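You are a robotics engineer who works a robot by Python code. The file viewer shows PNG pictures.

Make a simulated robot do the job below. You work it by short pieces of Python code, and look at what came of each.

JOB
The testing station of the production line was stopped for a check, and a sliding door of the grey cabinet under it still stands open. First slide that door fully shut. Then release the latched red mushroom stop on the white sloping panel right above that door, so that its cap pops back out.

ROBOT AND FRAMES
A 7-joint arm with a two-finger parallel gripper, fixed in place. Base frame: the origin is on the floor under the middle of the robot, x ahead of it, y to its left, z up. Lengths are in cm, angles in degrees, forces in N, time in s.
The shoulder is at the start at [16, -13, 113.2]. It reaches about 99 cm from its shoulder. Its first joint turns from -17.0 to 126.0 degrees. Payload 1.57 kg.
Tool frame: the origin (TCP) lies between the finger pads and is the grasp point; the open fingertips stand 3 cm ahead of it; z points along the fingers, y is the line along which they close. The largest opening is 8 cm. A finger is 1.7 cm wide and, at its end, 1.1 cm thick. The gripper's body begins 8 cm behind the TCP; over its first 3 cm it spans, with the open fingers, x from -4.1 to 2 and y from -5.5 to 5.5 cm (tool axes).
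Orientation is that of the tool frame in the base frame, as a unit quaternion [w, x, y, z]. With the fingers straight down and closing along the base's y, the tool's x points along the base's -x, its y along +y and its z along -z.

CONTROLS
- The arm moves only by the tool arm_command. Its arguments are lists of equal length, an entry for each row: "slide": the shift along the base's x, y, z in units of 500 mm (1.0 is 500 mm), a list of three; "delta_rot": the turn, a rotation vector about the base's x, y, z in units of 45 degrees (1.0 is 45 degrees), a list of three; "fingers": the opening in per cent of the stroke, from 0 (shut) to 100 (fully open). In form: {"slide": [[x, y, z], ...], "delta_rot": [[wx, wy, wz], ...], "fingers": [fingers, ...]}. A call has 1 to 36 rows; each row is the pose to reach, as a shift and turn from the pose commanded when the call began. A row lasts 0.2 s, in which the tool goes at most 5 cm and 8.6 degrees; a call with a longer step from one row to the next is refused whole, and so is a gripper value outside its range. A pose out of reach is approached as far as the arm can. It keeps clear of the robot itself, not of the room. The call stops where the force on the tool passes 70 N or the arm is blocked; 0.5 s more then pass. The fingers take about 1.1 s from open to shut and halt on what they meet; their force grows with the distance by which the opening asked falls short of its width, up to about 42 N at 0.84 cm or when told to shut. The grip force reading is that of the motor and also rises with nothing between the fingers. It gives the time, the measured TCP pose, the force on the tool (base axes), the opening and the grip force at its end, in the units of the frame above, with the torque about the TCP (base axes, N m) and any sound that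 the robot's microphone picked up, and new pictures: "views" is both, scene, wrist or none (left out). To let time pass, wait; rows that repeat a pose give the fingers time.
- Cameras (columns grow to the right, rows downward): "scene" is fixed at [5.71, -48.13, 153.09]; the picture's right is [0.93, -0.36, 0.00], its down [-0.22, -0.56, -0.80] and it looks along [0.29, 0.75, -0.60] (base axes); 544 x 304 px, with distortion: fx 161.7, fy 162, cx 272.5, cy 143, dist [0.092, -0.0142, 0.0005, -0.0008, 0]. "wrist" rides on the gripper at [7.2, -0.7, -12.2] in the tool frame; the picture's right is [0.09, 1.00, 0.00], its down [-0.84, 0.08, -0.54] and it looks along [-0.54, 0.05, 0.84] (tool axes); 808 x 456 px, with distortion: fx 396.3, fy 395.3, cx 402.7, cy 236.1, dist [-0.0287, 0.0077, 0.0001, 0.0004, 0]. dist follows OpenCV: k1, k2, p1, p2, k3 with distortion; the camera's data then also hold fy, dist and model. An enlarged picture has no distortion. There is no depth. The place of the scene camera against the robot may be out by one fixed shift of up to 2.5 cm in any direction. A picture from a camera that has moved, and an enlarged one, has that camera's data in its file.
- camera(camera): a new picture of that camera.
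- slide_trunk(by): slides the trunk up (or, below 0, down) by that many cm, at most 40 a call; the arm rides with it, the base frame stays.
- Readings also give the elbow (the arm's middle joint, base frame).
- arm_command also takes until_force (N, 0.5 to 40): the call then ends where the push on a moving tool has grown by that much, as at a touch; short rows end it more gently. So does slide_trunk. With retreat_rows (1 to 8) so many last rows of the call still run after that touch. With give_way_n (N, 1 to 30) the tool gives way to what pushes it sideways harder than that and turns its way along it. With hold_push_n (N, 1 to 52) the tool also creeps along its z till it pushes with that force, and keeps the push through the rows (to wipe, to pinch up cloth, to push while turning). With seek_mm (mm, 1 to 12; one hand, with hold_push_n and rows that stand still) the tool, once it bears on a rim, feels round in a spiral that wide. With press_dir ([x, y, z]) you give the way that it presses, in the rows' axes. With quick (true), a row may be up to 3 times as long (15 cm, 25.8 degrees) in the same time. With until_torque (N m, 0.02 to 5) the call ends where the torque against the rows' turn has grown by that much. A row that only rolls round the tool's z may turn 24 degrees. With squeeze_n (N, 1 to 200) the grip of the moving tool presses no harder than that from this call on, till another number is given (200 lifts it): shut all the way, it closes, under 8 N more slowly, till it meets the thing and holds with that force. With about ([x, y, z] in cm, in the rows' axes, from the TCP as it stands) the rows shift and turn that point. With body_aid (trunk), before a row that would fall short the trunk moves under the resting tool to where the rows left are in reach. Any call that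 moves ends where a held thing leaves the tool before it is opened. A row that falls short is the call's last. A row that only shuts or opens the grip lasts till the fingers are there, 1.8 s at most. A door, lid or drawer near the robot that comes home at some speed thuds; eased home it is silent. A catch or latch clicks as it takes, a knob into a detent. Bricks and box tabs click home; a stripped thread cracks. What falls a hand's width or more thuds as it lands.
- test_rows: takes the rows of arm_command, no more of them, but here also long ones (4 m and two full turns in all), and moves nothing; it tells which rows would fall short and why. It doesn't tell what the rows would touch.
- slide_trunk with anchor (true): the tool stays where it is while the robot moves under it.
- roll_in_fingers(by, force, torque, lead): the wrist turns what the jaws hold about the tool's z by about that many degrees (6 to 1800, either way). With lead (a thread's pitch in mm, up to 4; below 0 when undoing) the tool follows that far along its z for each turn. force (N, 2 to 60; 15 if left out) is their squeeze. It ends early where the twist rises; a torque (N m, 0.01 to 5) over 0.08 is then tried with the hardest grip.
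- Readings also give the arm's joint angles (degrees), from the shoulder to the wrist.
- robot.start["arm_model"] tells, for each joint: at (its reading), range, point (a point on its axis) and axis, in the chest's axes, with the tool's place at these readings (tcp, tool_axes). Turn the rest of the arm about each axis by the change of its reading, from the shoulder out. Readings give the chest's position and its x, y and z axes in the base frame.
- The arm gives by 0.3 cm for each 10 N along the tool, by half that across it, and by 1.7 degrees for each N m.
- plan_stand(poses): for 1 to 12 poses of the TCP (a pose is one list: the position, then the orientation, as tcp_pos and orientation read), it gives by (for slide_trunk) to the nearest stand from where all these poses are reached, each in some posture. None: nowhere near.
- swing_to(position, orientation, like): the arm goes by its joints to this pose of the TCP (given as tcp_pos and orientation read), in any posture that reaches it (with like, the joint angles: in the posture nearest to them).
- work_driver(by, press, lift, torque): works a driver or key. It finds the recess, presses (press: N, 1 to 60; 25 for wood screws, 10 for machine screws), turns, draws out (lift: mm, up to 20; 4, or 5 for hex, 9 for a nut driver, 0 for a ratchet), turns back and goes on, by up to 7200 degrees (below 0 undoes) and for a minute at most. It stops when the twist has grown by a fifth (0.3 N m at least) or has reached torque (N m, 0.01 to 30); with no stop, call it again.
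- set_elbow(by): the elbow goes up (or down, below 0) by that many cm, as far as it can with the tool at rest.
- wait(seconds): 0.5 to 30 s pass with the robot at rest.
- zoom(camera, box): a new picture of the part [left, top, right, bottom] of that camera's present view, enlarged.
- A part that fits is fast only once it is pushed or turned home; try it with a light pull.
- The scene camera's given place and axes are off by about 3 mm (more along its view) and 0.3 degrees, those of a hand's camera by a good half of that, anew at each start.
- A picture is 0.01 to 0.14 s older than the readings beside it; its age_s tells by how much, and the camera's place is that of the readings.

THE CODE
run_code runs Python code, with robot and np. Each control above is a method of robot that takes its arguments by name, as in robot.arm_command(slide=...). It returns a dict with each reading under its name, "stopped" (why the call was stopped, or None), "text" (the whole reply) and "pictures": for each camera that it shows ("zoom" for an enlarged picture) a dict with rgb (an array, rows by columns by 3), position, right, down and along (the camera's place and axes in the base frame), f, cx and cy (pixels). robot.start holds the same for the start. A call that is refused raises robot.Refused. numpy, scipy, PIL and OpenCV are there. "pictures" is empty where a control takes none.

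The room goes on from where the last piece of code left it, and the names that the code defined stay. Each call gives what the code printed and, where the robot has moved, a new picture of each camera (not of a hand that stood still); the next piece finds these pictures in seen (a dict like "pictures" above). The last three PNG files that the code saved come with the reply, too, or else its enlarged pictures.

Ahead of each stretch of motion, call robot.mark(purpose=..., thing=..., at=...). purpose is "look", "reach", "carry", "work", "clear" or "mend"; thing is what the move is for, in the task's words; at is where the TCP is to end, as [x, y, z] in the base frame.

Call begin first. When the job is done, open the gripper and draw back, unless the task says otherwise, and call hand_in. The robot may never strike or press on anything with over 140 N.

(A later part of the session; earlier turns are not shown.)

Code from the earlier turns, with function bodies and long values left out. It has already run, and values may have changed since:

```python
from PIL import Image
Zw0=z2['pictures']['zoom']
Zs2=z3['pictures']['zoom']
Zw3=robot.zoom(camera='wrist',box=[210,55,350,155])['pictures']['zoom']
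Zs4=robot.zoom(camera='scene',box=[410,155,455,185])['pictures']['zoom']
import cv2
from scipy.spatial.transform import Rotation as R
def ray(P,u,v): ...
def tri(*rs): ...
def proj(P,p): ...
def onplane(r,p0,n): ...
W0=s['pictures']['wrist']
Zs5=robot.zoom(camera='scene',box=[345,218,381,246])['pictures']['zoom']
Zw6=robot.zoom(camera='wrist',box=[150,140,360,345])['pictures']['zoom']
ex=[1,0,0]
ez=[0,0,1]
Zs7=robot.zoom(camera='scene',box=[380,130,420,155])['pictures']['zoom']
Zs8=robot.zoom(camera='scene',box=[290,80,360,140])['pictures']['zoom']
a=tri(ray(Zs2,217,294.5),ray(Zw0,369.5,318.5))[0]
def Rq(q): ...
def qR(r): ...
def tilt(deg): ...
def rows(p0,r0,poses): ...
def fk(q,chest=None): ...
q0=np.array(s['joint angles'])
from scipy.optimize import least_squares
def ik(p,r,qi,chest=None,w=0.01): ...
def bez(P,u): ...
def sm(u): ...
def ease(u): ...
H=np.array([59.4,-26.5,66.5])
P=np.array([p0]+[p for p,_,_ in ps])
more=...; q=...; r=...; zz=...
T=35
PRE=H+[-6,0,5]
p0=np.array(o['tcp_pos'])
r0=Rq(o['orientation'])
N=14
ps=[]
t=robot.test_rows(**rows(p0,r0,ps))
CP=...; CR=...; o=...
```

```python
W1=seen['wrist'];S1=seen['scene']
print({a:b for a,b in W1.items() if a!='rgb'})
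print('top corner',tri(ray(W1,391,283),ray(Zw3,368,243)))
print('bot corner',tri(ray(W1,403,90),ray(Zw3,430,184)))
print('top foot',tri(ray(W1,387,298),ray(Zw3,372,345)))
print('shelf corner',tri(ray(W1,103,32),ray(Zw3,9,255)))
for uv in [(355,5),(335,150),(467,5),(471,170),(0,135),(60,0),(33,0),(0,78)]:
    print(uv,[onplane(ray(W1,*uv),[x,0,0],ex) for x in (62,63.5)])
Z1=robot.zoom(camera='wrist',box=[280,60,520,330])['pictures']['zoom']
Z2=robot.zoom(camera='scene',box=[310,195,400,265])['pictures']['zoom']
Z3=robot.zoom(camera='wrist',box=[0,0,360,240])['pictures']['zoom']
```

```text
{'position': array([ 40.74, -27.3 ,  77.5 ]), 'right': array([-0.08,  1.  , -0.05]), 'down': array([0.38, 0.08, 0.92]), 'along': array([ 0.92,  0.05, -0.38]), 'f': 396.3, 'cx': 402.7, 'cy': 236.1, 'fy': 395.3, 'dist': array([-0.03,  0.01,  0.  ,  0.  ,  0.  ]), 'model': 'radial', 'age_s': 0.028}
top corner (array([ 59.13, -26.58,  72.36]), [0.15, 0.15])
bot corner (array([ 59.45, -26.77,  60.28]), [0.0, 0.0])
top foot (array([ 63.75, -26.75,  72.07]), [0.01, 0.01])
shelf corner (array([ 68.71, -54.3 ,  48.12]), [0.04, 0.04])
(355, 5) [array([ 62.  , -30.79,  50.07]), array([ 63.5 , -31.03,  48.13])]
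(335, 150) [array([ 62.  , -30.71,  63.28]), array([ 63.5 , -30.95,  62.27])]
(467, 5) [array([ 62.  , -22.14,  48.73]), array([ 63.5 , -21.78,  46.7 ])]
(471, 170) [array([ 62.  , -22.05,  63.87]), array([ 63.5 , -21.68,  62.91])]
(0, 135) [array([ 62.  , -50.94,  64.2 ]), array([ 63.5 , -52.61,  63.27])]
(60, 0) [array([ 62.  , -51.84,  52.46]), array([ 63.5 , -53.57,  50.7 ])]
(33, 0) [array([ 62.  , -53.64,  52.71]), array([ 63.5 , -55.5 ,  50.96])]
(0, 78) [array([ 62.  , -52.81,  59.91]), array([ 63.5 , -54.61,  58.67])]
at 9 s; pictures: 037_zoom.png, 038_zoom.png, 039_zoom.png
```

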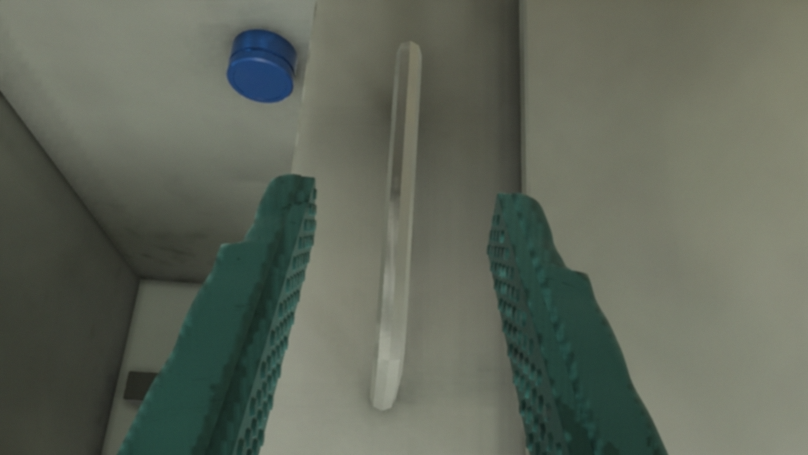

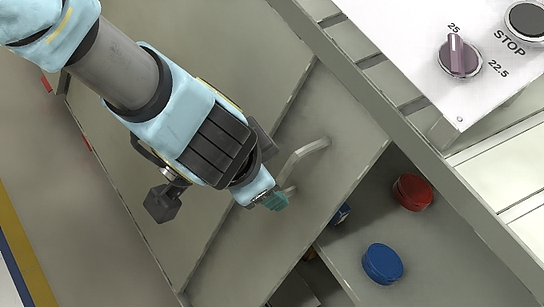

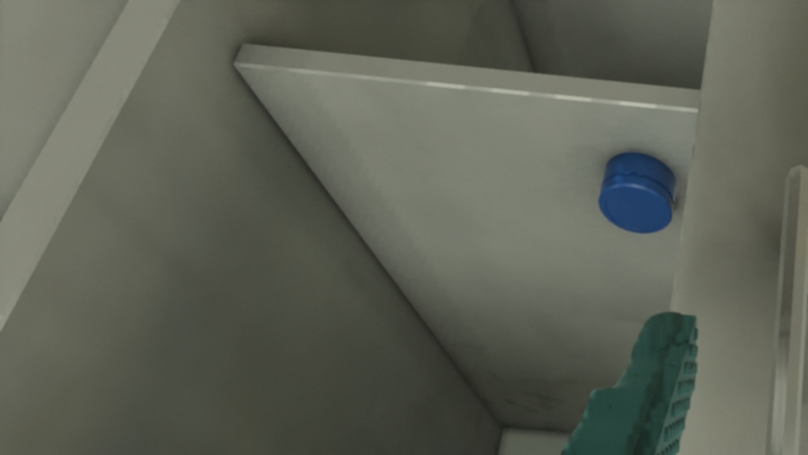

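```python
def go(poses,**kw):
    global CP,CR
    o=robot.arm_command(**rows(CP,CR,poses),**kw)
    if o['stopped'] is None: CP,CR=np.array(poses[-1][0],float),poses[-1][1]
    else: CP,CR=np.array(o['tcp_pos']),Rq(o['orientation'])
    print(o['text']);return o
print('neighbour handle',[onplane(ray(Zw0,153,218),[0,0,z],ez) for z in (72,66)],[onplane(ray(Zw0,236,215),[0,0,z],ez) for z in (60,54)])
G=np.array([59.3,-26.72,66.8])
robot.mark(purpose='reach',thing='handle of the sliding door',at=[float(x) for x in G])
ps=[(CP+(G-CP)*ease(u),CR,55-20*u) for u in np.linspace(0,1,6)[1:]]+[(G,CR,0)]
o=go(ps,squeeze_n=25)
```

```text
neighbour handle [array([ 63.52, -61.39,  72.  ]), array([ 65.6 , -65.87,  66.  ])] [array([ 66.6 , -61.83,  60.  ]), array([ 68.61, -65.74,  54.  ])]
t: 11.7
tcp_pos: [59.46, -26.6, 66.68]
orientation: [0.301, -0.002, 0.954, 0.0]
contact_force: [-0.9, 2.1, -0.4]
torque: [-0.05, -0.26, -0.02]
gripper_width: 0.9
grip_force: 25.3
joint angles: [-1.8, 9.6, -27.8, 136.7, 84.6, 18.3, -103.4]
elbow: [26.35, -14.55, 112.49]
joints allow a turn about the tool's z of: [270.0, -70.0]
trunk travel left (down, up): [-30.7, 48.3]
chest position: [16.06, -0.06, 73.12]
chest axes: [[1.0, 0.0, -0.0004], [0.0, 1.0, -0.0001], [0.0004, 0.0001, 1.0]]
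at 12 s; pictures: scene, wrist
```

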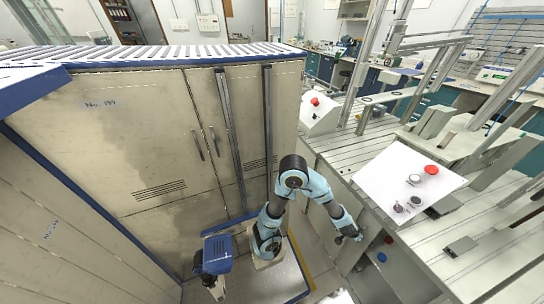

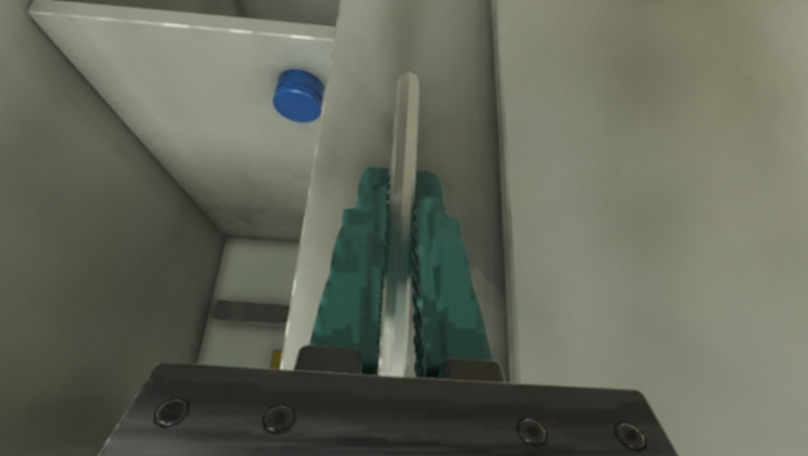

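```python
robot.mark(purpose='work',thing='sliding door',at=[59.3,-51.5,66.8])
A=CP.copy()
ps=[(A+np.array([0,-21,0])*ease(u),CR,0) for u in np.linspace(0,1,14)[1:]]
o=go(ps,views='wrist');W2=o['pictures']['wrist']
Image.fromarray(W2['rgb']).save('mid.png')
if o['stopped'] is None and np.linalg.norm(o['contact_force'])<25:
    A=CP.copy()
    ps=[(A+np.array([0,-0.35*k,0]),CR,0) for k in range(1,18)]
    o=go(ps,until_force=14)
```

```text
t: 14.7
tcp_pos: [59.41, -47.61, 66.67]
orientation: [0.301, -0.001, 0.954, 0.001]
contact_force: [1.7, 4.3, -0.1]
torque: [0.0, 0.03, 0.09]
gripper_width: 0.9
grip_force: 25.4
joint angles: [19.6, 26.6, -36.1, 114.8, 72.6, 43.5, -106.0]
elbow: [34.87, -22.27, 107.9]
joints allow a turn about the tool's z of: [280.0, -70.0]
trunk travel left (down, up): [-30.7, 48.3]
chest position: [16.14, 0.06, 73.28]
chest axes: [[1.0, 0.0001, -0.0005], [-0.0001, 1.0, 0.0001], [0.0005, -0.0001, 1.0]]
t: 18.0
tcp_pos: [59.51, -51.49, 66.76]
orientation: [0.3, 0.001, 0.954, 0.0]
contact_force: [-0.3, 1.9, 2.8]
torque: [0.02, 0.19, -0.05]
gripper_width: 0.9
grip_force: 25.2
joint angles: [24.0, 30.1, -35.7, 109.2, 71.3, 47.0, -105.2]
elbow: [35.71, -24.11, 106.65]
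joints allow a turn about the tool's z of: [280.0, -70.0]
trunk travel left (down, up): [-30.7, 48.3]
chest position: [16.13, 0.04, 73.28]
chest axes: [[1.0, -0.0002, -0.0004], [0.0002, 1.0, 0.0001], [0.0004, -0.0001, 1.0]]
heard: thud
stopped in row 14: the force on the tool changed by as much as was asked; the commanded pose now lies on the row's line, as far along as the tool got
at 18 s; pictures: scene, wrist, mid.png
```

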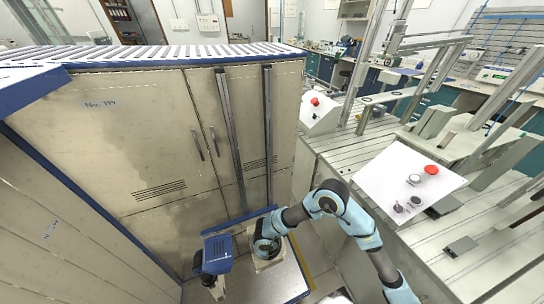

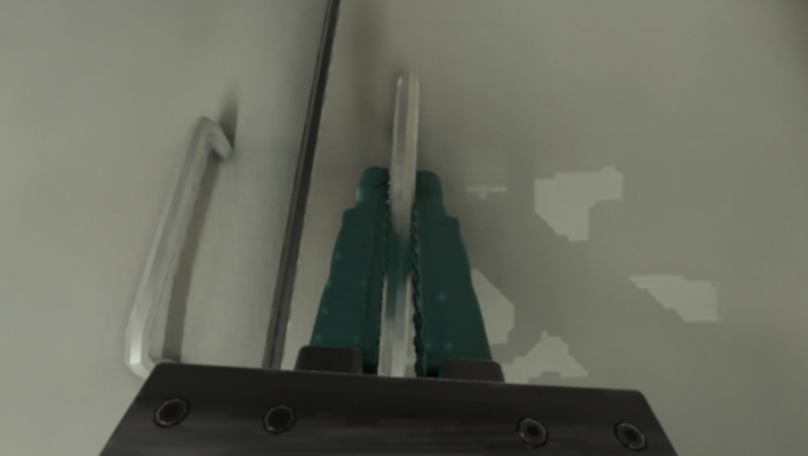

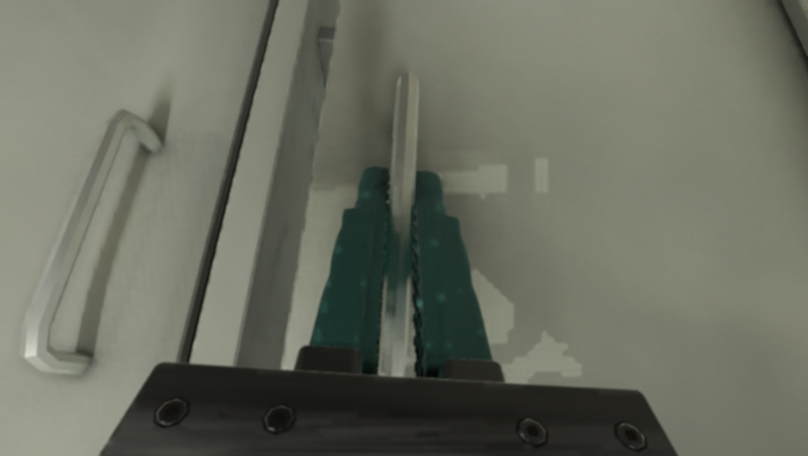

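```python
W3=seen['wrist']
Z4=robot.zoom(camera='wrist',box=[220,60,440,300])['pictures']['zoom']
print('side outer edge (before)',onplane(ray(W2,233,190),[65.2,0,0],ex),'inner',onplane(ray(W2,271,190),[65.2,0,0],ex))
print('door edge now',onplane(ray(W3,308,190),[63.7,0,0],ex))
n45=np.array([-1,0,1])/np.sqrt(2)
E=np.array([76.3,-27.3,107.3])
PE=E+11*n45
A=CP.copy()
B=A+[-5,0,4.5]
ps=[(A,CR,45)]
N=24
for u in np.linspace(0,1,N+1)[1:]:
    e=ease(u)
    ps.append((bez([A,A+[-13,0,7],[50,-44,100],[58,-30,120],PE],e),tilt(35+10*sm((e-0.15)/0.7)),45+55*sm((u-0.2)/0.5)))
P=np.array([A]+[p for p,_,_ in ps]);print(np.linalg.norm(np.diff(P,axis=0),axis=1).max())
for p,r,f in ps:
    tip=p+3*r.as_matrix()[:,2];print(p,tip,round((tip-a)@n45,1),round(f))
print(robot.test_rows(**rows(CP,CR,ps))['text'])
```

```text
side outer edge (before) [ 65.2  -56.3   63.07] inner [ 65.2  -54.38  62.89]
door edge now [ 63.7  -55.98  63.71]
4.156129952864353
[ 59.51 -51.49  66.76] [ 61.23 -51.49  64.3 ] -17.5 45
[ 58.35 -51.47  67.48] [ 60.07 -51.47  65.02] -16.2 45
[ 57.09 -51.37  68.49] [ 58.81 -51.37  66.04] -14.6 45
[ 55.81 -51.18  69.87] [ 57.53 -51.18  67.41] -12.7 45
[ 54.6  -50.85  71.63] [ 56.32 -50.85  69.17] -10.6 45
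[ 53.53 -50.36  73.8 ] [ 55.25 -50.36  71.34] -8.3 45
[ 52.65 -49.7   76.37] [ 54.37 -49.7   73.92] -5.9 47
[ 52.   -48.84  79.32] [ 53.74 -48.84  76.88] -3.3 50
[ 51.62 -47.78  82.59] [ 53.39 -47.78  80.17] -0.8 55
[ 51.52 -46.52  86.12] [ 53.32 -46.52  83.72] 1.8 60
[ 51.71 -45.09  89.82] [ 53.55 -45.09  87.45] 4.3 67
[ 52.17 -43.5   93.58] [ 54.05 -43.5   91.25] 6.6 74
[ 52.88 -41.8   97.3 ] [ 54.81 -41.8   95.01] 8.7 81
[ 53.82 -40.02 100.88] [ 55.79 -40.02  98.62] 10.6 87
[ 54.96 -38.21 104.21] [ 56.97 -38.21 101.98] 12.1 92
[ 56.25 -36.43 107.2 ] [ 58.3  -36.43 105.01] 13.3 97
[ 57.66 -34.73 109.78] [ 59.74 -34.73 107.62] 14.2 99
[ 59.15 -33.15 111.9 ] [ 61.25 -33.15 109.76] 14.6 100
[ 60.68 -31.72 113.55] [ 62.8  -31.72 111.42] 14.7 100
[ 62.21 -30.49 114.71] [ 64.33 -30.49 112.58] 14.4 100
[ 63.69 -29.46 115.41] [ 65.81 -29.46 113.29] 13.9 100
[ 65.1  -28.64 115.72] [ 67.22 -28.64 113.6 ] 13.1 100
[ 66.4  -28.03 115.71] [ 68.52 -28.03 113.58] 12.2 100
[ 67.55 -27.59 115.46] [ 69.67 -27.59 113.34] 11.2 100
[ 68.52 -27.3  115.08] [ 70.64 -27.3  112.96] 10.2 100
every row is in reach
at 18 s; pictures: scene, wrist, 045_zoom.png
```

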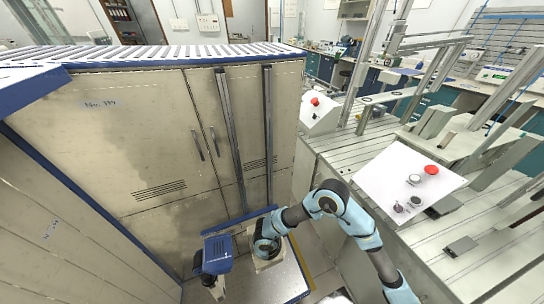

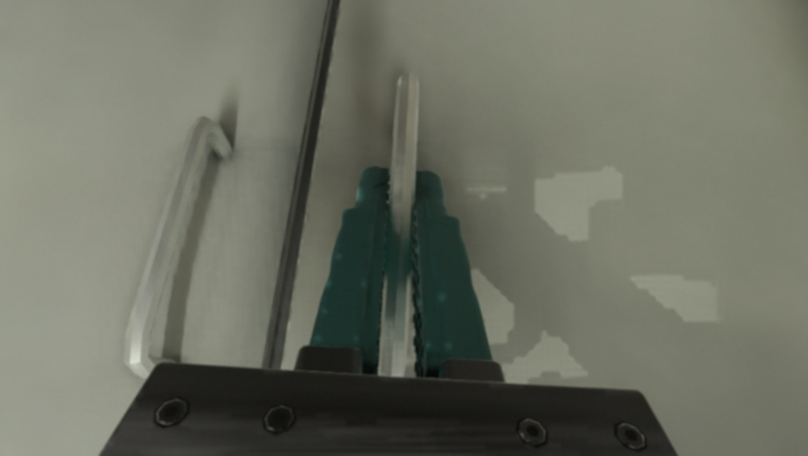

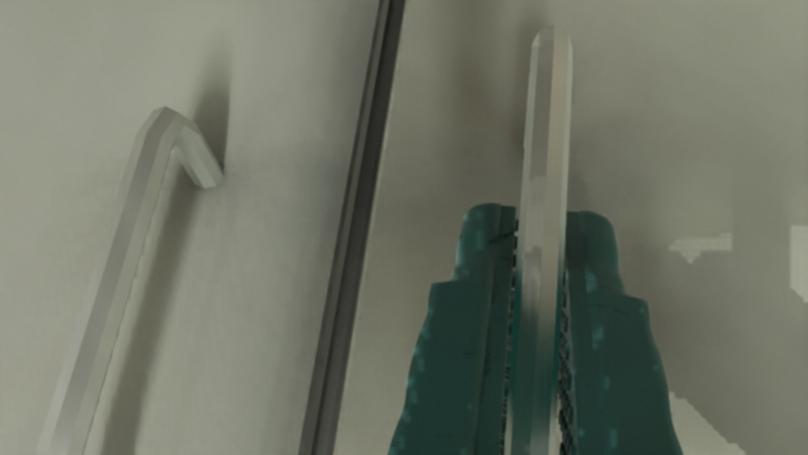

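```python
B=A+[-5.5,0,4]
robot.mark(purpose='clear',thing='sliding door',at=[float(x) for x in B])
ps=[(A,CR,45)]+[(A+(B-A)*ease(u),CR,45) for u in np.linspace(0,1,4)[1:]]
o=go(ps,views='wrist');W4=o['pictures']['wrist'];Image.fromarray(W4['rgb']).save('door_after.png')
robot.mark(purpose='reach',thing='red mushroom stop',at=[float(x) for x in PE])
N=20;ps=[]
for u in np.linspace(0,1,N+1)[1:]:
    e=ease(u)
    ps.append((bez([B,[49,-48,88],[54,-32,119],PE],e),tilt(35+10*sm((e-0.05)/0.8)),45+55*sm(u/0.6)))
P=np.array([B]+[p for p,_,_ in ps]);print(np.linalg.norm(np.diff(P,axis=0),axis=1).max())
t=robot.test_rows(**rows(CP,CR,ps));print(t['text'])
if o['stopped'] is None and 'every row' in t['text']: o=go(ps)
```

```text
t: 19.7
tcp_pos: [53.85, -51.46, 70.77]
orientation: [0.3, 0.001, 0.954, 0.0]
contact_force: [0.0, 0.2, -0.1]
torque: [0.01, 0.03, 0.0]
gripper_width: 3.6
grip_force: 0.1
joint angles: [25.5, 22.6, -38.7, 113.1, 64.5, 49.6, -104.3]
elbow: [31.75, -23.18, 109.4]
joints allow a turn about the tool's z of: [280.0, -70.0]
trunk travel left (down, up): [-30.7, 48.3]
chest position: [16.13, 0.06, 73.28]
chest axes: [[1.0, 0.0001, -0.0004], [-0.0001, 1.0, 0.0002], [0.0004, -0.0002, 1.0]]
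4.209627901888823
every row is in reach
t: 24.8
tcp_pos: [68.4, -27.31, 115.05]
orientation: [0.382, -0.001, 0.924, 0.001]
contact_force: [-0.1, 0.0, -0.3]
torque: [0.03, 0.0, -0.01]
gripper_width: 7.99
grip_force: 0.1
joint angles: [2.8, 6.7, -22.8, 59.3, 20.7, 73.1, -23.1]
elbow: [24.12, -14.97, 112.59]
joints allow a turn about the tool's z of: [190.0, -150.0]
trunk travel left (down, up): [-30.7, 48.3]
chest position: [16.03, 0.04, 73.12]
chest axes: [[1.0, 0.0, -0.0004], [0.0, 1.0, -0.0001], [0.0004, 0.0001, 1.0]]
at 25 s; pictures: scene, wrist, door_after.png
```

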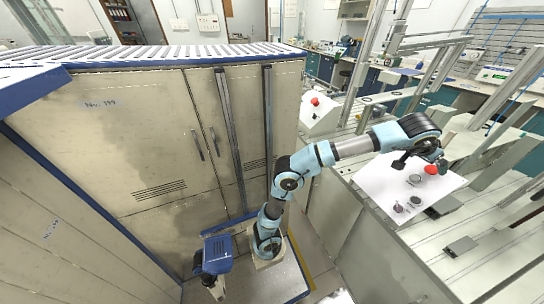

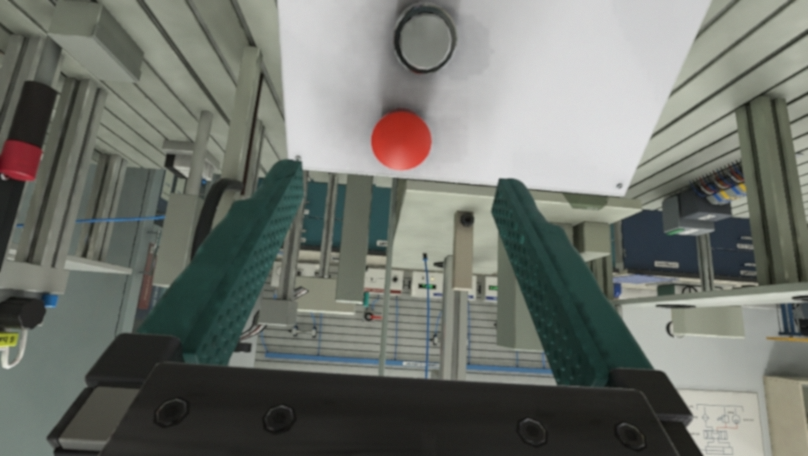

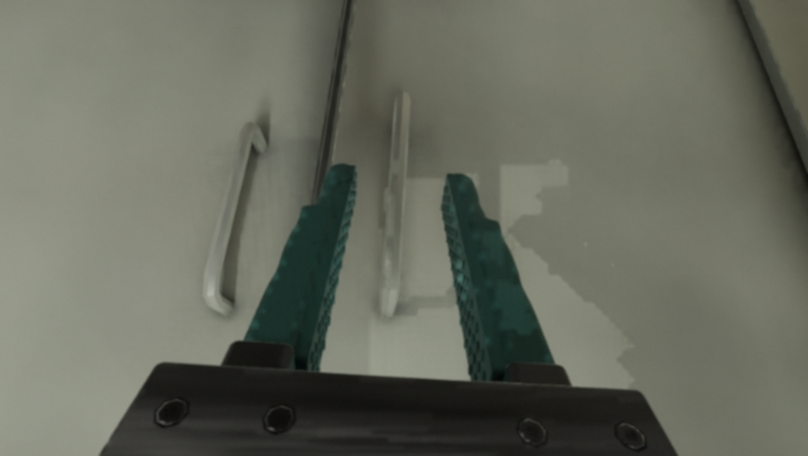

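```python
W5=seen['wrist'];S5=seen['scene']
Z5=robot.zoom(camera='wrist',box=[340,95,465,185])['pictures']['zoom']
Z6=robot.zoom(camera='wrist',box=[270,0,660,220])['pictures']['zoom']
Z7=robot.zoom(camera='scene',box=[390,140,470,195])['pictures']['zoom']
def redfit(P,thr=1.5):
    im=P['rgb'].astype(float);m=((im[...,0]>thr*im[...,1])&(im[...,0]>70)).astype(np.uint8)
    cs,_=cv2.findContours(m,cv2.RETR_EXTERNAL,cv2.CHAIN_APPROX_NONE);c=max(cs,key=cv2.contourArea)
    return cv2.fitEllipse(c),c[:,0,:]
e5,c5=redfit(Z5);print(e5)
print(tri(ray(Z5,*e5[0]),ray(Zs4,266,146)))
```

```text
((397.30816650390625, 228.54759216308594), (303.3165283203125, 306.59881591796875), 10.340085983276367)
(array([ 73.98, -27.73, 109.07]), [0.33, 0.33])
at 25 s; pictures: 052_zoom.png, 053_zoom.png, 054_zoom.png
```

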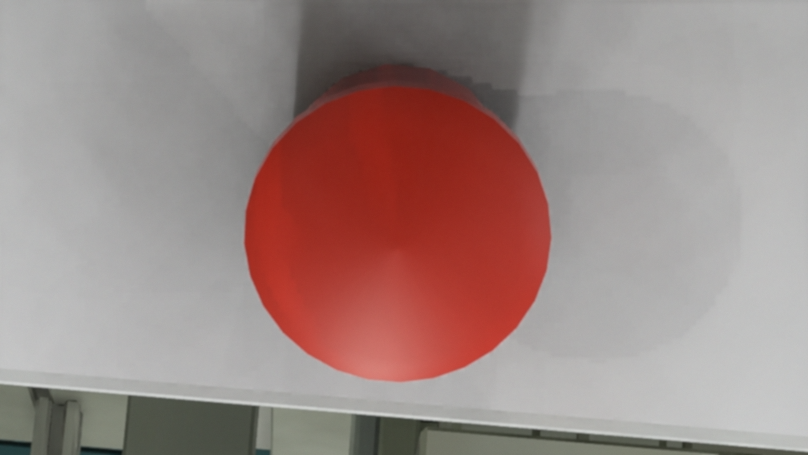

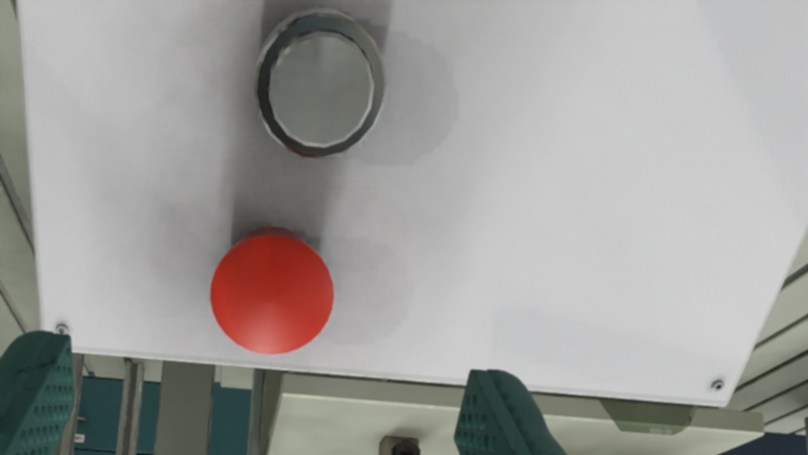

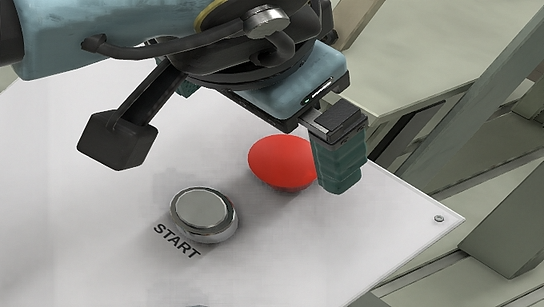

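```python
obs={
'nr':[(Zs2,217,294.5,1),(Zw0,369.5,318.5,0)],
'nl':[(Zs2,52,129,1),(Zw0,696,345,0)],
'fl':[(Zs7,233,151,1),(Zw6,552.5,414.5,0),(Z6,717,384.5,0)],
'fr':[(Zs2,441,131,1),(Z6,62,329,0)],
'start':[(Zs4,112,230,1),(Z6,320,89,0)],
'htc':[(Zs5,244,130,1),(W1,391,283,0),(Zw3,368,243,0)],
'htf':[(Zs5,325,98,1),(W1,387,296,0),(Zw3,372,343,0)],
'b1':[(Zs2,9,104,1),(Zw6,693,70,0)],
'b2':[(Zs2,39,96,1),(Zw6,686,125,0)],
'os':[(Zs8,198,245,1),(W0,603,212,0)],
'stop':[(Zs2,279,206,1),(Zw6,256,174,0)],
}
names=list(obs)
rimW=[(245,235),(551,237),(398,381),(398,85),(290,130),(507,132),(291,339),(503,339)]
rimW=[tuple(p) for p in c5[::25] if p[1]>150]+[(398,85)]
e4,c4=redfit(Zs4)
rimS=[tuple(p) for p in c4[::10] if p[1]<170]+[(272,194)]
tipP=np.array(o['tcp_pos'])+Rq(o['orientation']).apply([0,-4.55,3])
def res(x,full=False):
    off=x[:3];rs=R.from_rotvec(np.radians(x[3:6]));pts=x[10:].reshape(-1,3);C=x[6:9];rad=x[9]
    out=list(off/2.0)+list(x[3:6]/0.3)
    def rr(P,u,v,sc):
        oo,d=ray(P,u,v)
        return (oo+off,rs.apply(d)) if sc else (oo,d)
    for nm,p in zip(names,pts):
        for ob in obs[nm]:
            oo,d=rr(*ob);L=np.linalg.norm(p-oo)
            out+=list(np.cross(p-oo,d)/(0.1 if ob[3] else 0.05+0.003*L))
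    D=dict(zip(names,pts))
    nn=np.cross(D['fl']-D['nr'],D['fr']-D['nl']);nn/=np.linalg.norm(nn);nn*=np.sign(nn[2])
    out+=[(D['nr'][2]-D['nl'][2])/.05,(D['fr'][2]-D['fl'][2])/.05,(D['b1'][2]-D['b2'][2])/.1]
    out+=list((D['fl']-D['fr']-D['nl']+D['nr'])/.05)
    for P,rim,sc in((Z5,rimW,0),(Zs4,rimS,1)):
        for uv in rim: out.append((np.linalg.norm(onplane(rr(P,*uv,sc),C,nn)-C)-rad)/0.05)
    if full: return off,x[3:6],C,rad,nn,D,np.cross(tipP-rr(Z7,337,190,1)[0],rr(Z7,337,190,1)[1])
    return np.array(out)
x0=np.r_[np.zeros(6),[74.5,-27.5,108.5],1.8,np.concatenate([tri(*[ray(*ob[:3]) for ob in obs[nm]])[0] for nm in names])]
sol=least_squares(res,x0);off,rot,C,rad,nn,D,tp=res(sol.x,True)
print(sol.cost,off,rot,C,rad,nn,np.degrees(np.arccos(nn[2])),tp)
for k,v in D.items(): print(k,v,round((v-D['fr'])@nn,2))
print('rim height',(C-D['fr'])@nn, 'dist to start',np.linalg.norm(np.cross(C-D['start'],nn)))
print('cap in tool',Rq(o['orientation']).inv().apply(C-np.array(o['tcp_pos'])))
Z8=robot.zoom(camera='scene',box=[303,92,328,110])['pictures']['zoom']
```

```text
2.5800619277967995 [-0.29 -0.74  1.68] [-0.03  0.08 -0.01] [ 77.36 -27.46 107.87] 1.8834319951370846 [-0.7   0.    0.72] 44.1556899269983 [-0.34  0.28 -0.41]
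nr [ 63.09 -34.38  90.55] 0.0
nl [ 63.11 -11.    90.55] 0.0
fl [ 81.07 -11.08 107.99] 0.0
fr [ 81.05 -34.46 107.99] 0.0
start [ 72.75 -26.75 104.27] 3.12
htc [ 59.13 -26.7   72.4 ] -10.25
htf [ 63.87 -26.77  71.93] -13.9
b1 [63.75 -3.29 87.27] -2.79
b2 [68.74 -3.57 87.27] -6.27
os [64.48 32.33 94.64] 2.02
stop [ 68.65 -32.15  99.66] 2.66
rim height 2.4952942996703302 dist to start 5.861876086683258
cap in tool [-1.28 -0.18 11.41]
at 25 s; pictures: 055_zoom.png
```

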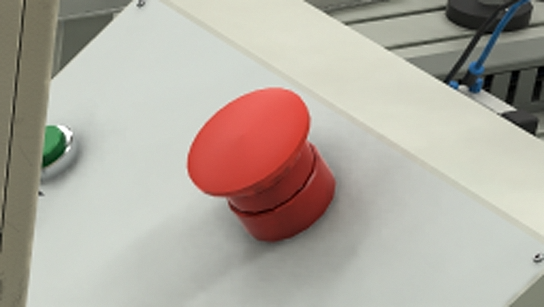

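```python
TT=44.2;rE=tilt(TT);nE=-rE.as_matrix()[:,2]
GE=C+1.9*nE
robot.mark(purpose='reach',thing='red mushroom stop',at=[float(x) for x in GE])
A=CP.copy();N=8
ps=[(bez([A,GE+5*nE,GE],0.3*u+0.7*sm(u)),tilt(45+(TT-45)*u),100-28*sm(u)) for u in np.linspace(0,1,N+1)[1:]]
o=go(ps,views='wrist');W6=o['pictures']['wrist']
Z9=robot.zoom(camera='wrist',box=[290,130,510,290])['pictures']['zoom']
e9,c9=redfit(Z9);print(e9)
Z10=robot.zoom(camera='scene',box=[410,155,455,185])['pictures']['zoom']
```

```text
t: 27.6
tcp_pos: [75.76, -27.49, 109.34]
orientation: [0.379, -0.001, 0.925, 0.001]
contact_force: [-0.9, -0.5, -0.3]
torque: [0.02, 0.01, 0.01]
gripper_width: 5.78
grip_force: 0.0
joint angles: [3.6, 14.4, -21.2, 59.5, 22.8, 65.8, -23.9]
elbow: [29.56, -15.45, 111.66]
joints allow a turn about the tool's z of: [200.0, -150.0]
trunk travel left (down, up): [-30.7, 48.3]
chest position: [16.03, 0.04, 73.12]
chest axes: [[1.0, 0.0, -0.0005], [0.0, 1.0, -0.0001], [0.0005, 0.0001, 1.0]]
((426.0816650390625, 163.16259765625), (257.33404541015625, 262.3111572265625), 48.149757385253906)
at 28 s; pictures: scene, wrist, 057_zoom.png, 058_zoom.png
```

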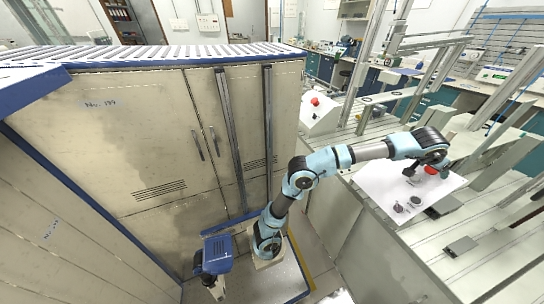

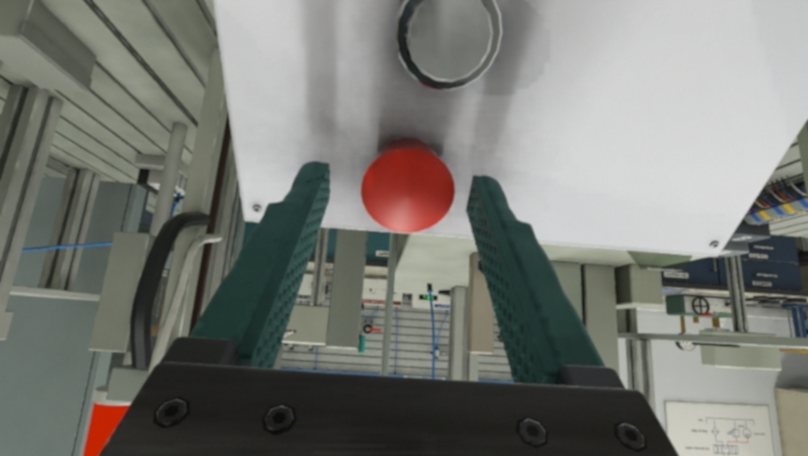

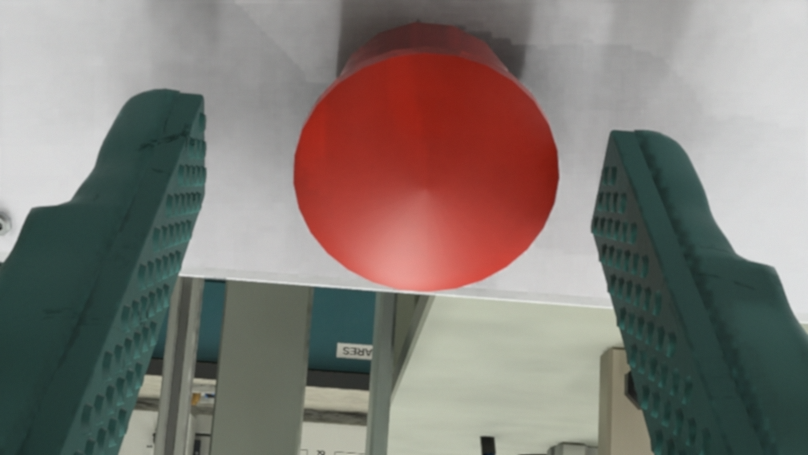

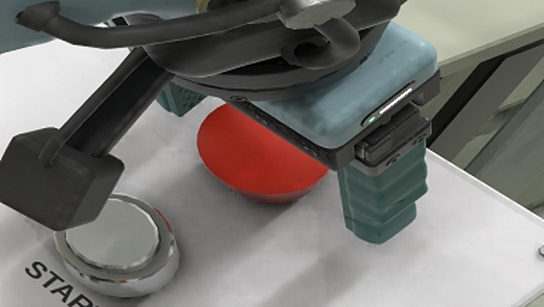

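```python
rim9=[tuple(p) for p in c9[::20] if p[1]>115]+[(426,50)]
def r2(x):
    out=[]
    for P,rim in((Z5,rimW),(Z9,rim9)):
        for uv in rim: out.append(np.linalg.norm(onplane(ray(P,*uv),x[:3],nE)-x[:3])-x[3])
    return out
s2=least_squares(r2,np.r_[C,rad]);print(s2.x,np.abs(s2.fun).max())
C2=s2.x[:3]
Rt=Rq(o['orientation']);pt=np.array(o['tcp_pos'])
print('cap in tool',Rt.inv().apply(C2-pt),Rt.inv().apply(C-pt))
for nm,u1,u2 in(('fr',(257,207),(62,329)),('fl',(714.5,243.5),(717,384.5))):
    p,e=tri(ray(W6,*u1),ray(Z6,*u2));print(nm,p,e,Rt.inv().apply(p-pt))
# fingertip corners in tool frame
for uv in [(203,95),(206,185),(612,131),(592,228)]:
    print(uv,Rt.inv().apply(onplane(ray(Z9,*uv),pt+Rt.apply([0,0,3]),Rt.apply([0,0,1]))-pt))
```

```text
[ 77.51 -27.48 107.81   1.89] 0.040230474935424976
cap in tool [-0.18  0.01  2.32] [-0.11  0.03  2.17]
fr [ 80.93 -34.47 108.01] [0.04, 0.04] [-2.74 -6.99  4.56]
fl [ 81.07 -11.1  107.94] [0.01, 0.01] [-2.82 16.37  4.77]
(203, 95) [ 0.51 -3.3   3.  ]
(206, 185) [-0.93 -3.27  3.  ]
(612, 131) [0.51 2.66 3.  ]
(592, 228) [-1.12  2.66  3.  ]
at 28 s; pictures: none, as the robot has not moved
```

```python
GE2=CP+CR.apply([0,0.28,0.5])
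robot.mark(purpose='reach',thing='red mushroom stop',at=[float(x) for x in GE2])
o=go([(GE2,CR,62),(GE2,CR,0)],squeeze_n=20,views='wrist');W7=o['pictures']['wrist'];Image.fromarray(W7['rgb']).save('grip.png')
if o['stopped'] is None and 3.2<o['gripper_width']<4.1 and np.linalg.norm(o['contact_force'])<12:
    robot.mark(purpose='work',thing='red mushroom stop',at=[float(x) for x in GE2])
    ps=[(GE2,rE*R.from_rotvec([0,0,np.radians(d)]),0) for d in np.arange(3,46,3)]
    o=go(ps,until_torque=0.35)
```

```text
t: 29.3
tcp_pos: [76.4, -27.24, 109.01]
orientation: [0.378, -0.002, 0.926, 0.003]
contact_force: [2.7, -0.7, 2.7]
torque: [0.0, 0.02, -0.02]
gripper_width: 3.66
grip_force: 20.3
joint angles: [3.2, 14.6, -21.0, 59.8, 22.5, 65.3, -23.6]
elbow: [29.96, -15.1, 111.48]
joints allow a turn about the tool's z of: [200.0, -150.0]
trunk travel left (down, up): [-30.7, 48.3]
chest position: [16.04, 0.04, 73.12]
chest axes: [[1.0, 0.0, -0.0005], [0.0, 1.0, 0.0], [0.0005, 0.0, 1.0]]
t: 30.1
tcp_pos: [76.4, -27.24, 109.01]
orientation: [0.378, 0.012, 0.926, 0.004]
contact_force: [-0.3, -0.7, 0.4]
torque: [0.24, -0.01, -0.3]
gripper_width: 3.67
grip_force: 19.9
joint angles: [3.1, 14.5, -21.1, 60.1, 22.3, 64.9, -22.0]
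elbow: [29.33, -14.98, 111.4]
joints allow a turn about the tool's z of: [200.0, -150.0]
trunk travel left (down, up): [-30.8, 48.2]
chest position: [16.03, 0.04, 73.11]
chest axes: [[1.0, 0.0, -0.0004], [0.0, 1.0, 0.0], [0.0004, 0.0, 1.0]]
stopped in row 2: the torque grew by the amount asked; the commanded pose is now the measured one
at 30 s; pictures: scene, wrist, grip.png
```

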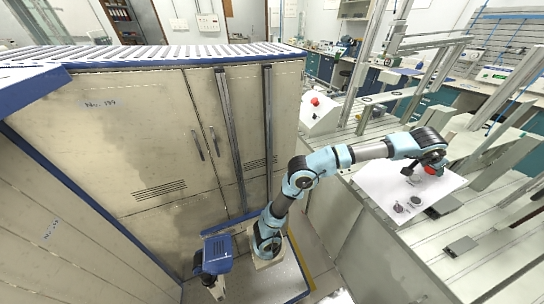

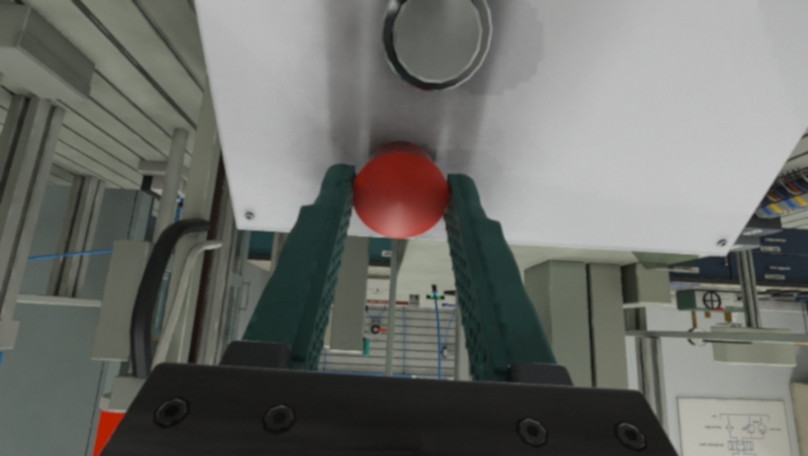

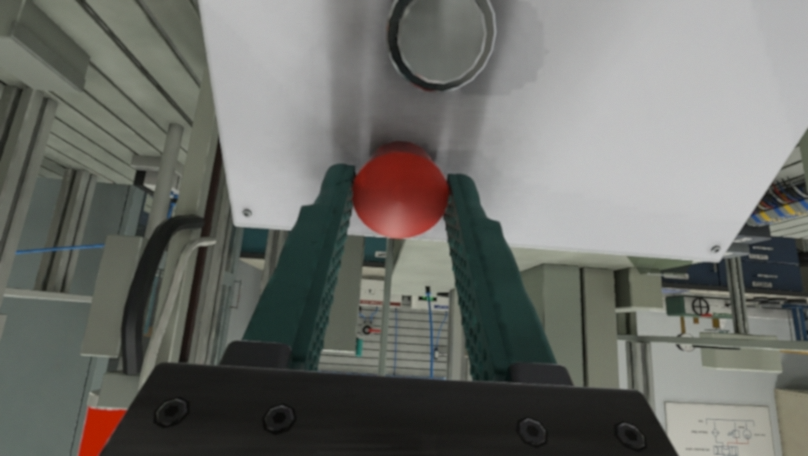

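```python
A=CP.copy();rP=CR*R.from_rotvec([0,0,np.radians(0.7)])
robot.mark(purpose='work',thing='red mushroom stop',at=[float(x) for x in A+1.2*nE])
ps=[(A+0.1*k*nE,rP,0) for k in range(1,13)]
o=go(ps,until_force=30,squeeze_n=35)
print('moved out',(np.array(o['tcp_pos'])-A)@nE,'force along n',np.array(o['contact_force'])@nE)
Z11=robot.zoom(camera='wrist',box=[290,130,510,290])['pictures']['zoom']
Z12=robot.zoom(camera='scene',box=[410,155,455,185])['pictures']['zoom']
```

```text
t: 32.7
tcp_pos: [75.76, -27.21, 109.6]
orientation: [0.378, 0.012, 0.926, 0.004]
contact_force: [8.1, -0.6, -2.5]
torque: [0.01, -0.07, -0.26]
gripper_width: 3.65
grip_force: 32.4
joint angles: [3.2, 13.9, -21.0, 59.8, 22.1, 65.7, -21.9]
elbow: [29.12, -15.24, 111.39]
joints allow a turn about the tool's z of: [200.0, -150.0]
trunk travel left (down, up): [-30.8, 48.2]
chest position: [16.06, 0.04, 73.1]
chest axes: [[1.0, 0.0, -0.0009], [0.0, 1.0, 0.0], [0.0009, 0.0, 1.0]]
heard: click
moved out 0.8691629243406988 force along n -7.43931385224818
at 33 s; pictures: scene, wrist, 064_zoom.png, 065_zoom.png
```

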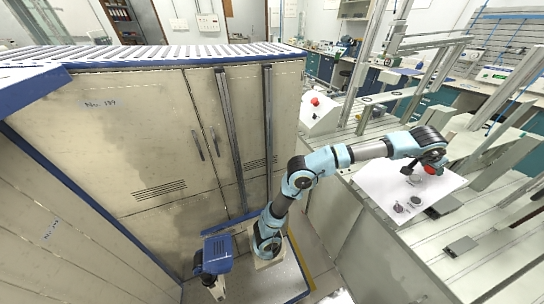

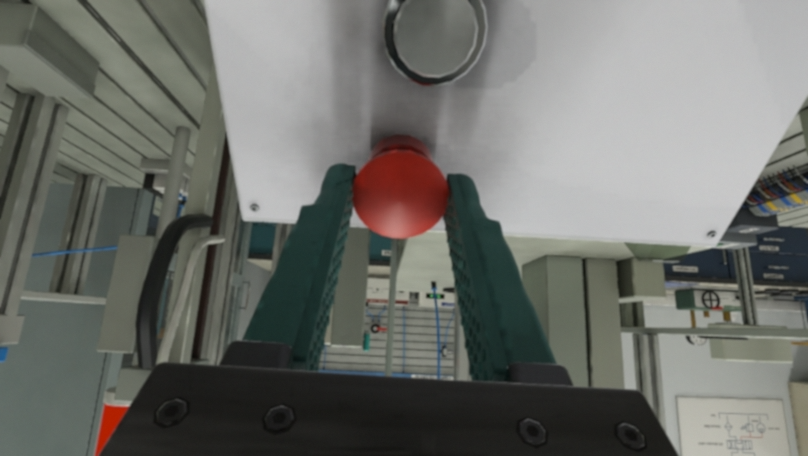

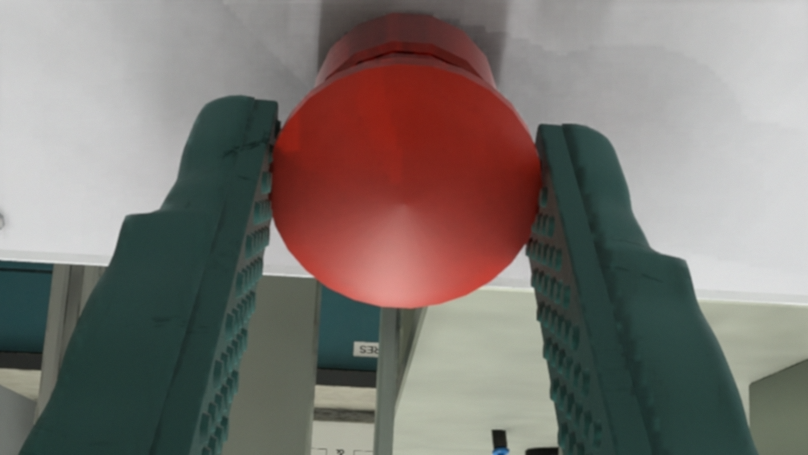

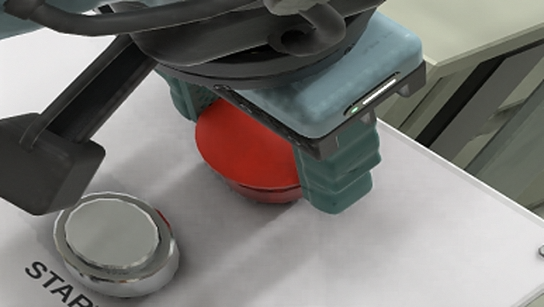

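```python
A=CP.copy();B=A+14*nE
robot.mark(purpose='clear',thing='red mushroom stop',at=[float(x) for x in B])
ps=[(A,CR,72)]+[(A+(B-A)*ease(u),CR,72+28*sm(u*1.3)) for u in np.linspace(0,1,8)[1:]]
o=go(ps)
Z13=robot.zoom(camera='wrist',box=[345,80,455,160])['pictures']['zoom']
Z14=robot.zoom(camera='scene',box=[410,155,455,185])['pictures']['zoom']
Z15=robot.zoom(camera='scene',box=[290,170,490,304])['pictures']['zoom']
e13,c13=redfit(Z13);print(e13)
rim13=[tuple(p) for p in c13[::15] if p[1]>e13[0][1]-30]
def r3(x):
    c=C2+x[0]*nE+[0,x[1],0]
    return [np.linalg.norm(onplane(ray(Z13,*uv),c,nE)-c)-s2.x[3] for uv in rim13]
s3=least_squares(r3,[0.5,0]);print('cap out by',s3.x,np.abs(s3.fun).max())
```

```text
t: 36.0
tcp_pos: [65.43, -27.22, 120.05]
orientation: [0.378, 0.012, 0.926, 0.004]
contact_force: [0.3, 0.8, 0.5]
torque: [0.01, -0.03, 0.01]
gripper_width: 7.98
grip_force: 0.2
joint angles: [6.5, 7.9, -21.6, 48.4, 21.5, 83.1, -19.9]
elbow: [25.01, -15.43, 112.57]
joints allow a turn about the tool's z of: [190.0, -150.0]
trunk travel left (down, up): [-30.8, 48.2]
chest position: [16.03, 0.04, 73.12]
chest axes: [[1.0, 0.0, -0.0004], [0.0, 1.0, -0.0001], [0.0004, 0.0001, 1.0]]
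((405.5614013671875, 137.66668701171875), (297.46875, 306.4666442871094), 92.82523345947266)
cap out by [ 0.43 -0.05] 0.02570382865180365
at 36 s; pictures: scene, wrist, 068_zoom.png, 069_zoom.png, 070_zoom.png
```

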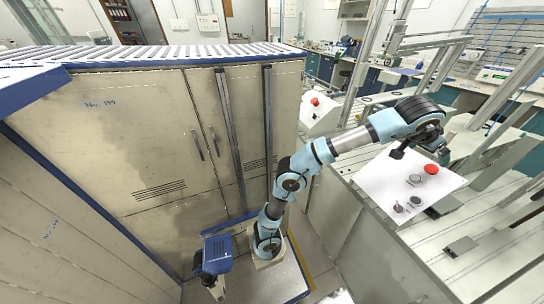

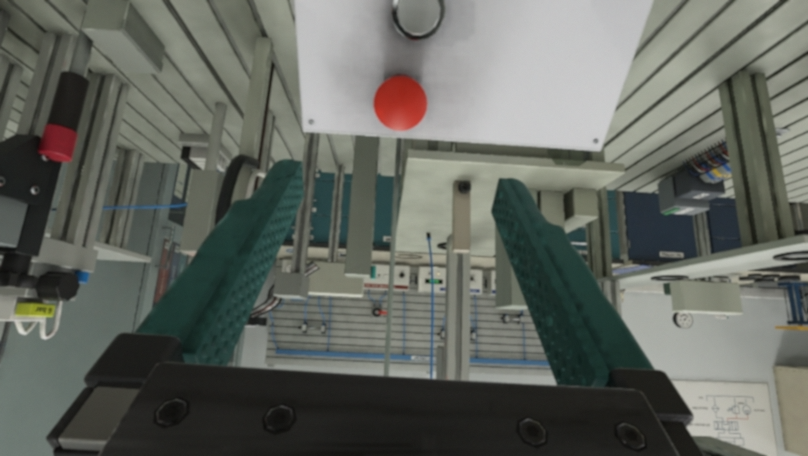

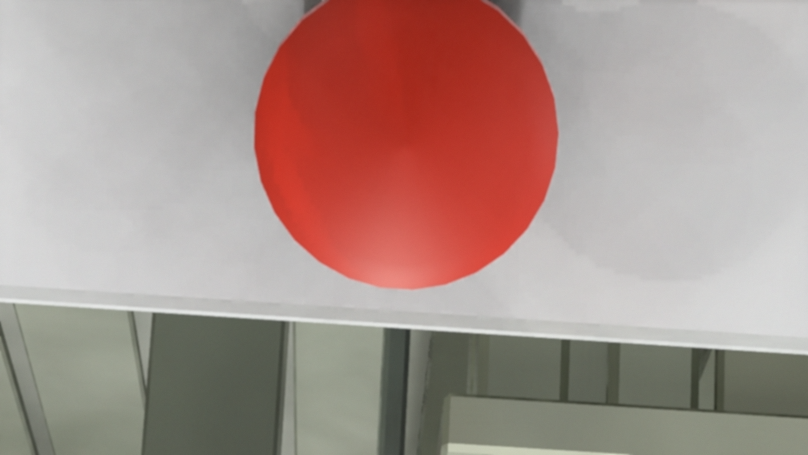

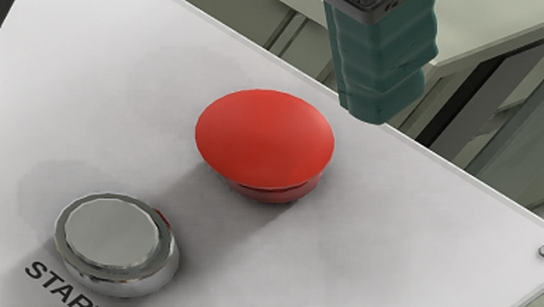

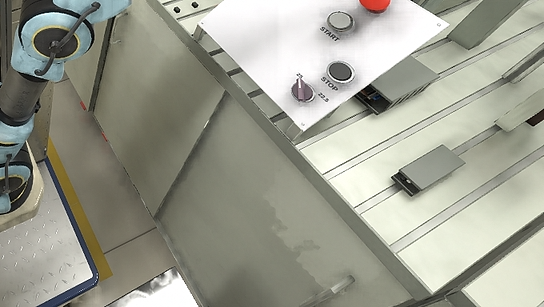

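```python
print('door edge after release',onplane(ray(W4,338,100),[63.7,0,0],ex),'handle',onplane(ray(W4,396,200),[59.5,0,0],ex),'held at stop',onplane(ray(W3,402,190),[59.5,0,0],ex))
e14,c14=redfit(Z14)
pc=proj(Zs4,C2-off+nE)-proj(Zs4,C2-off)
print('px per cm',pc,'top edge shift',c14[:,1].min()-c4[:,1].min())
_=robot.zoom(camera='wrist',box=[345,55,455,140])
_=robot.zoom(camera='scene',box=[400,265,460,304])
```

```text
door edge after release [ 63.7  -56.11  57.34] handle [ 59.5  -51.61  67.13] held at stop [ 59.5  -51.67  65.61]
px per cm [-1.9  -8.81] top edge shift -8
at 36 s; pictures: 072_zoom.png, 073_zoom.png
```

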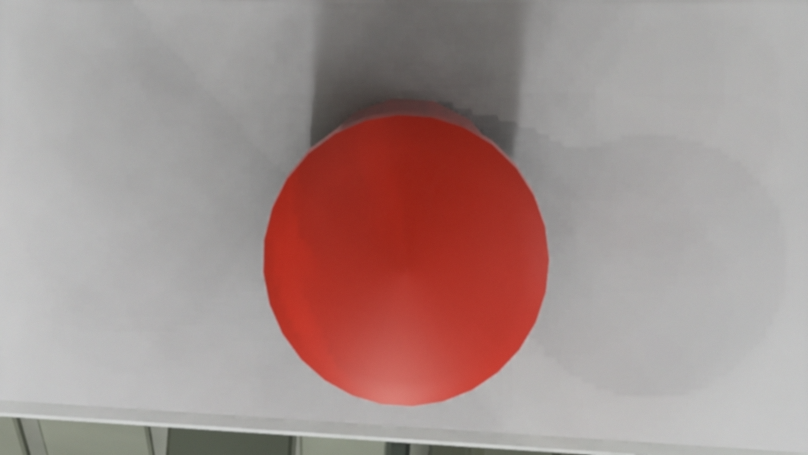

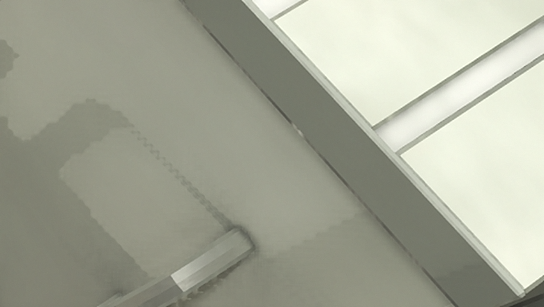

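Request:
hand_in()

```text
Handed in.
```

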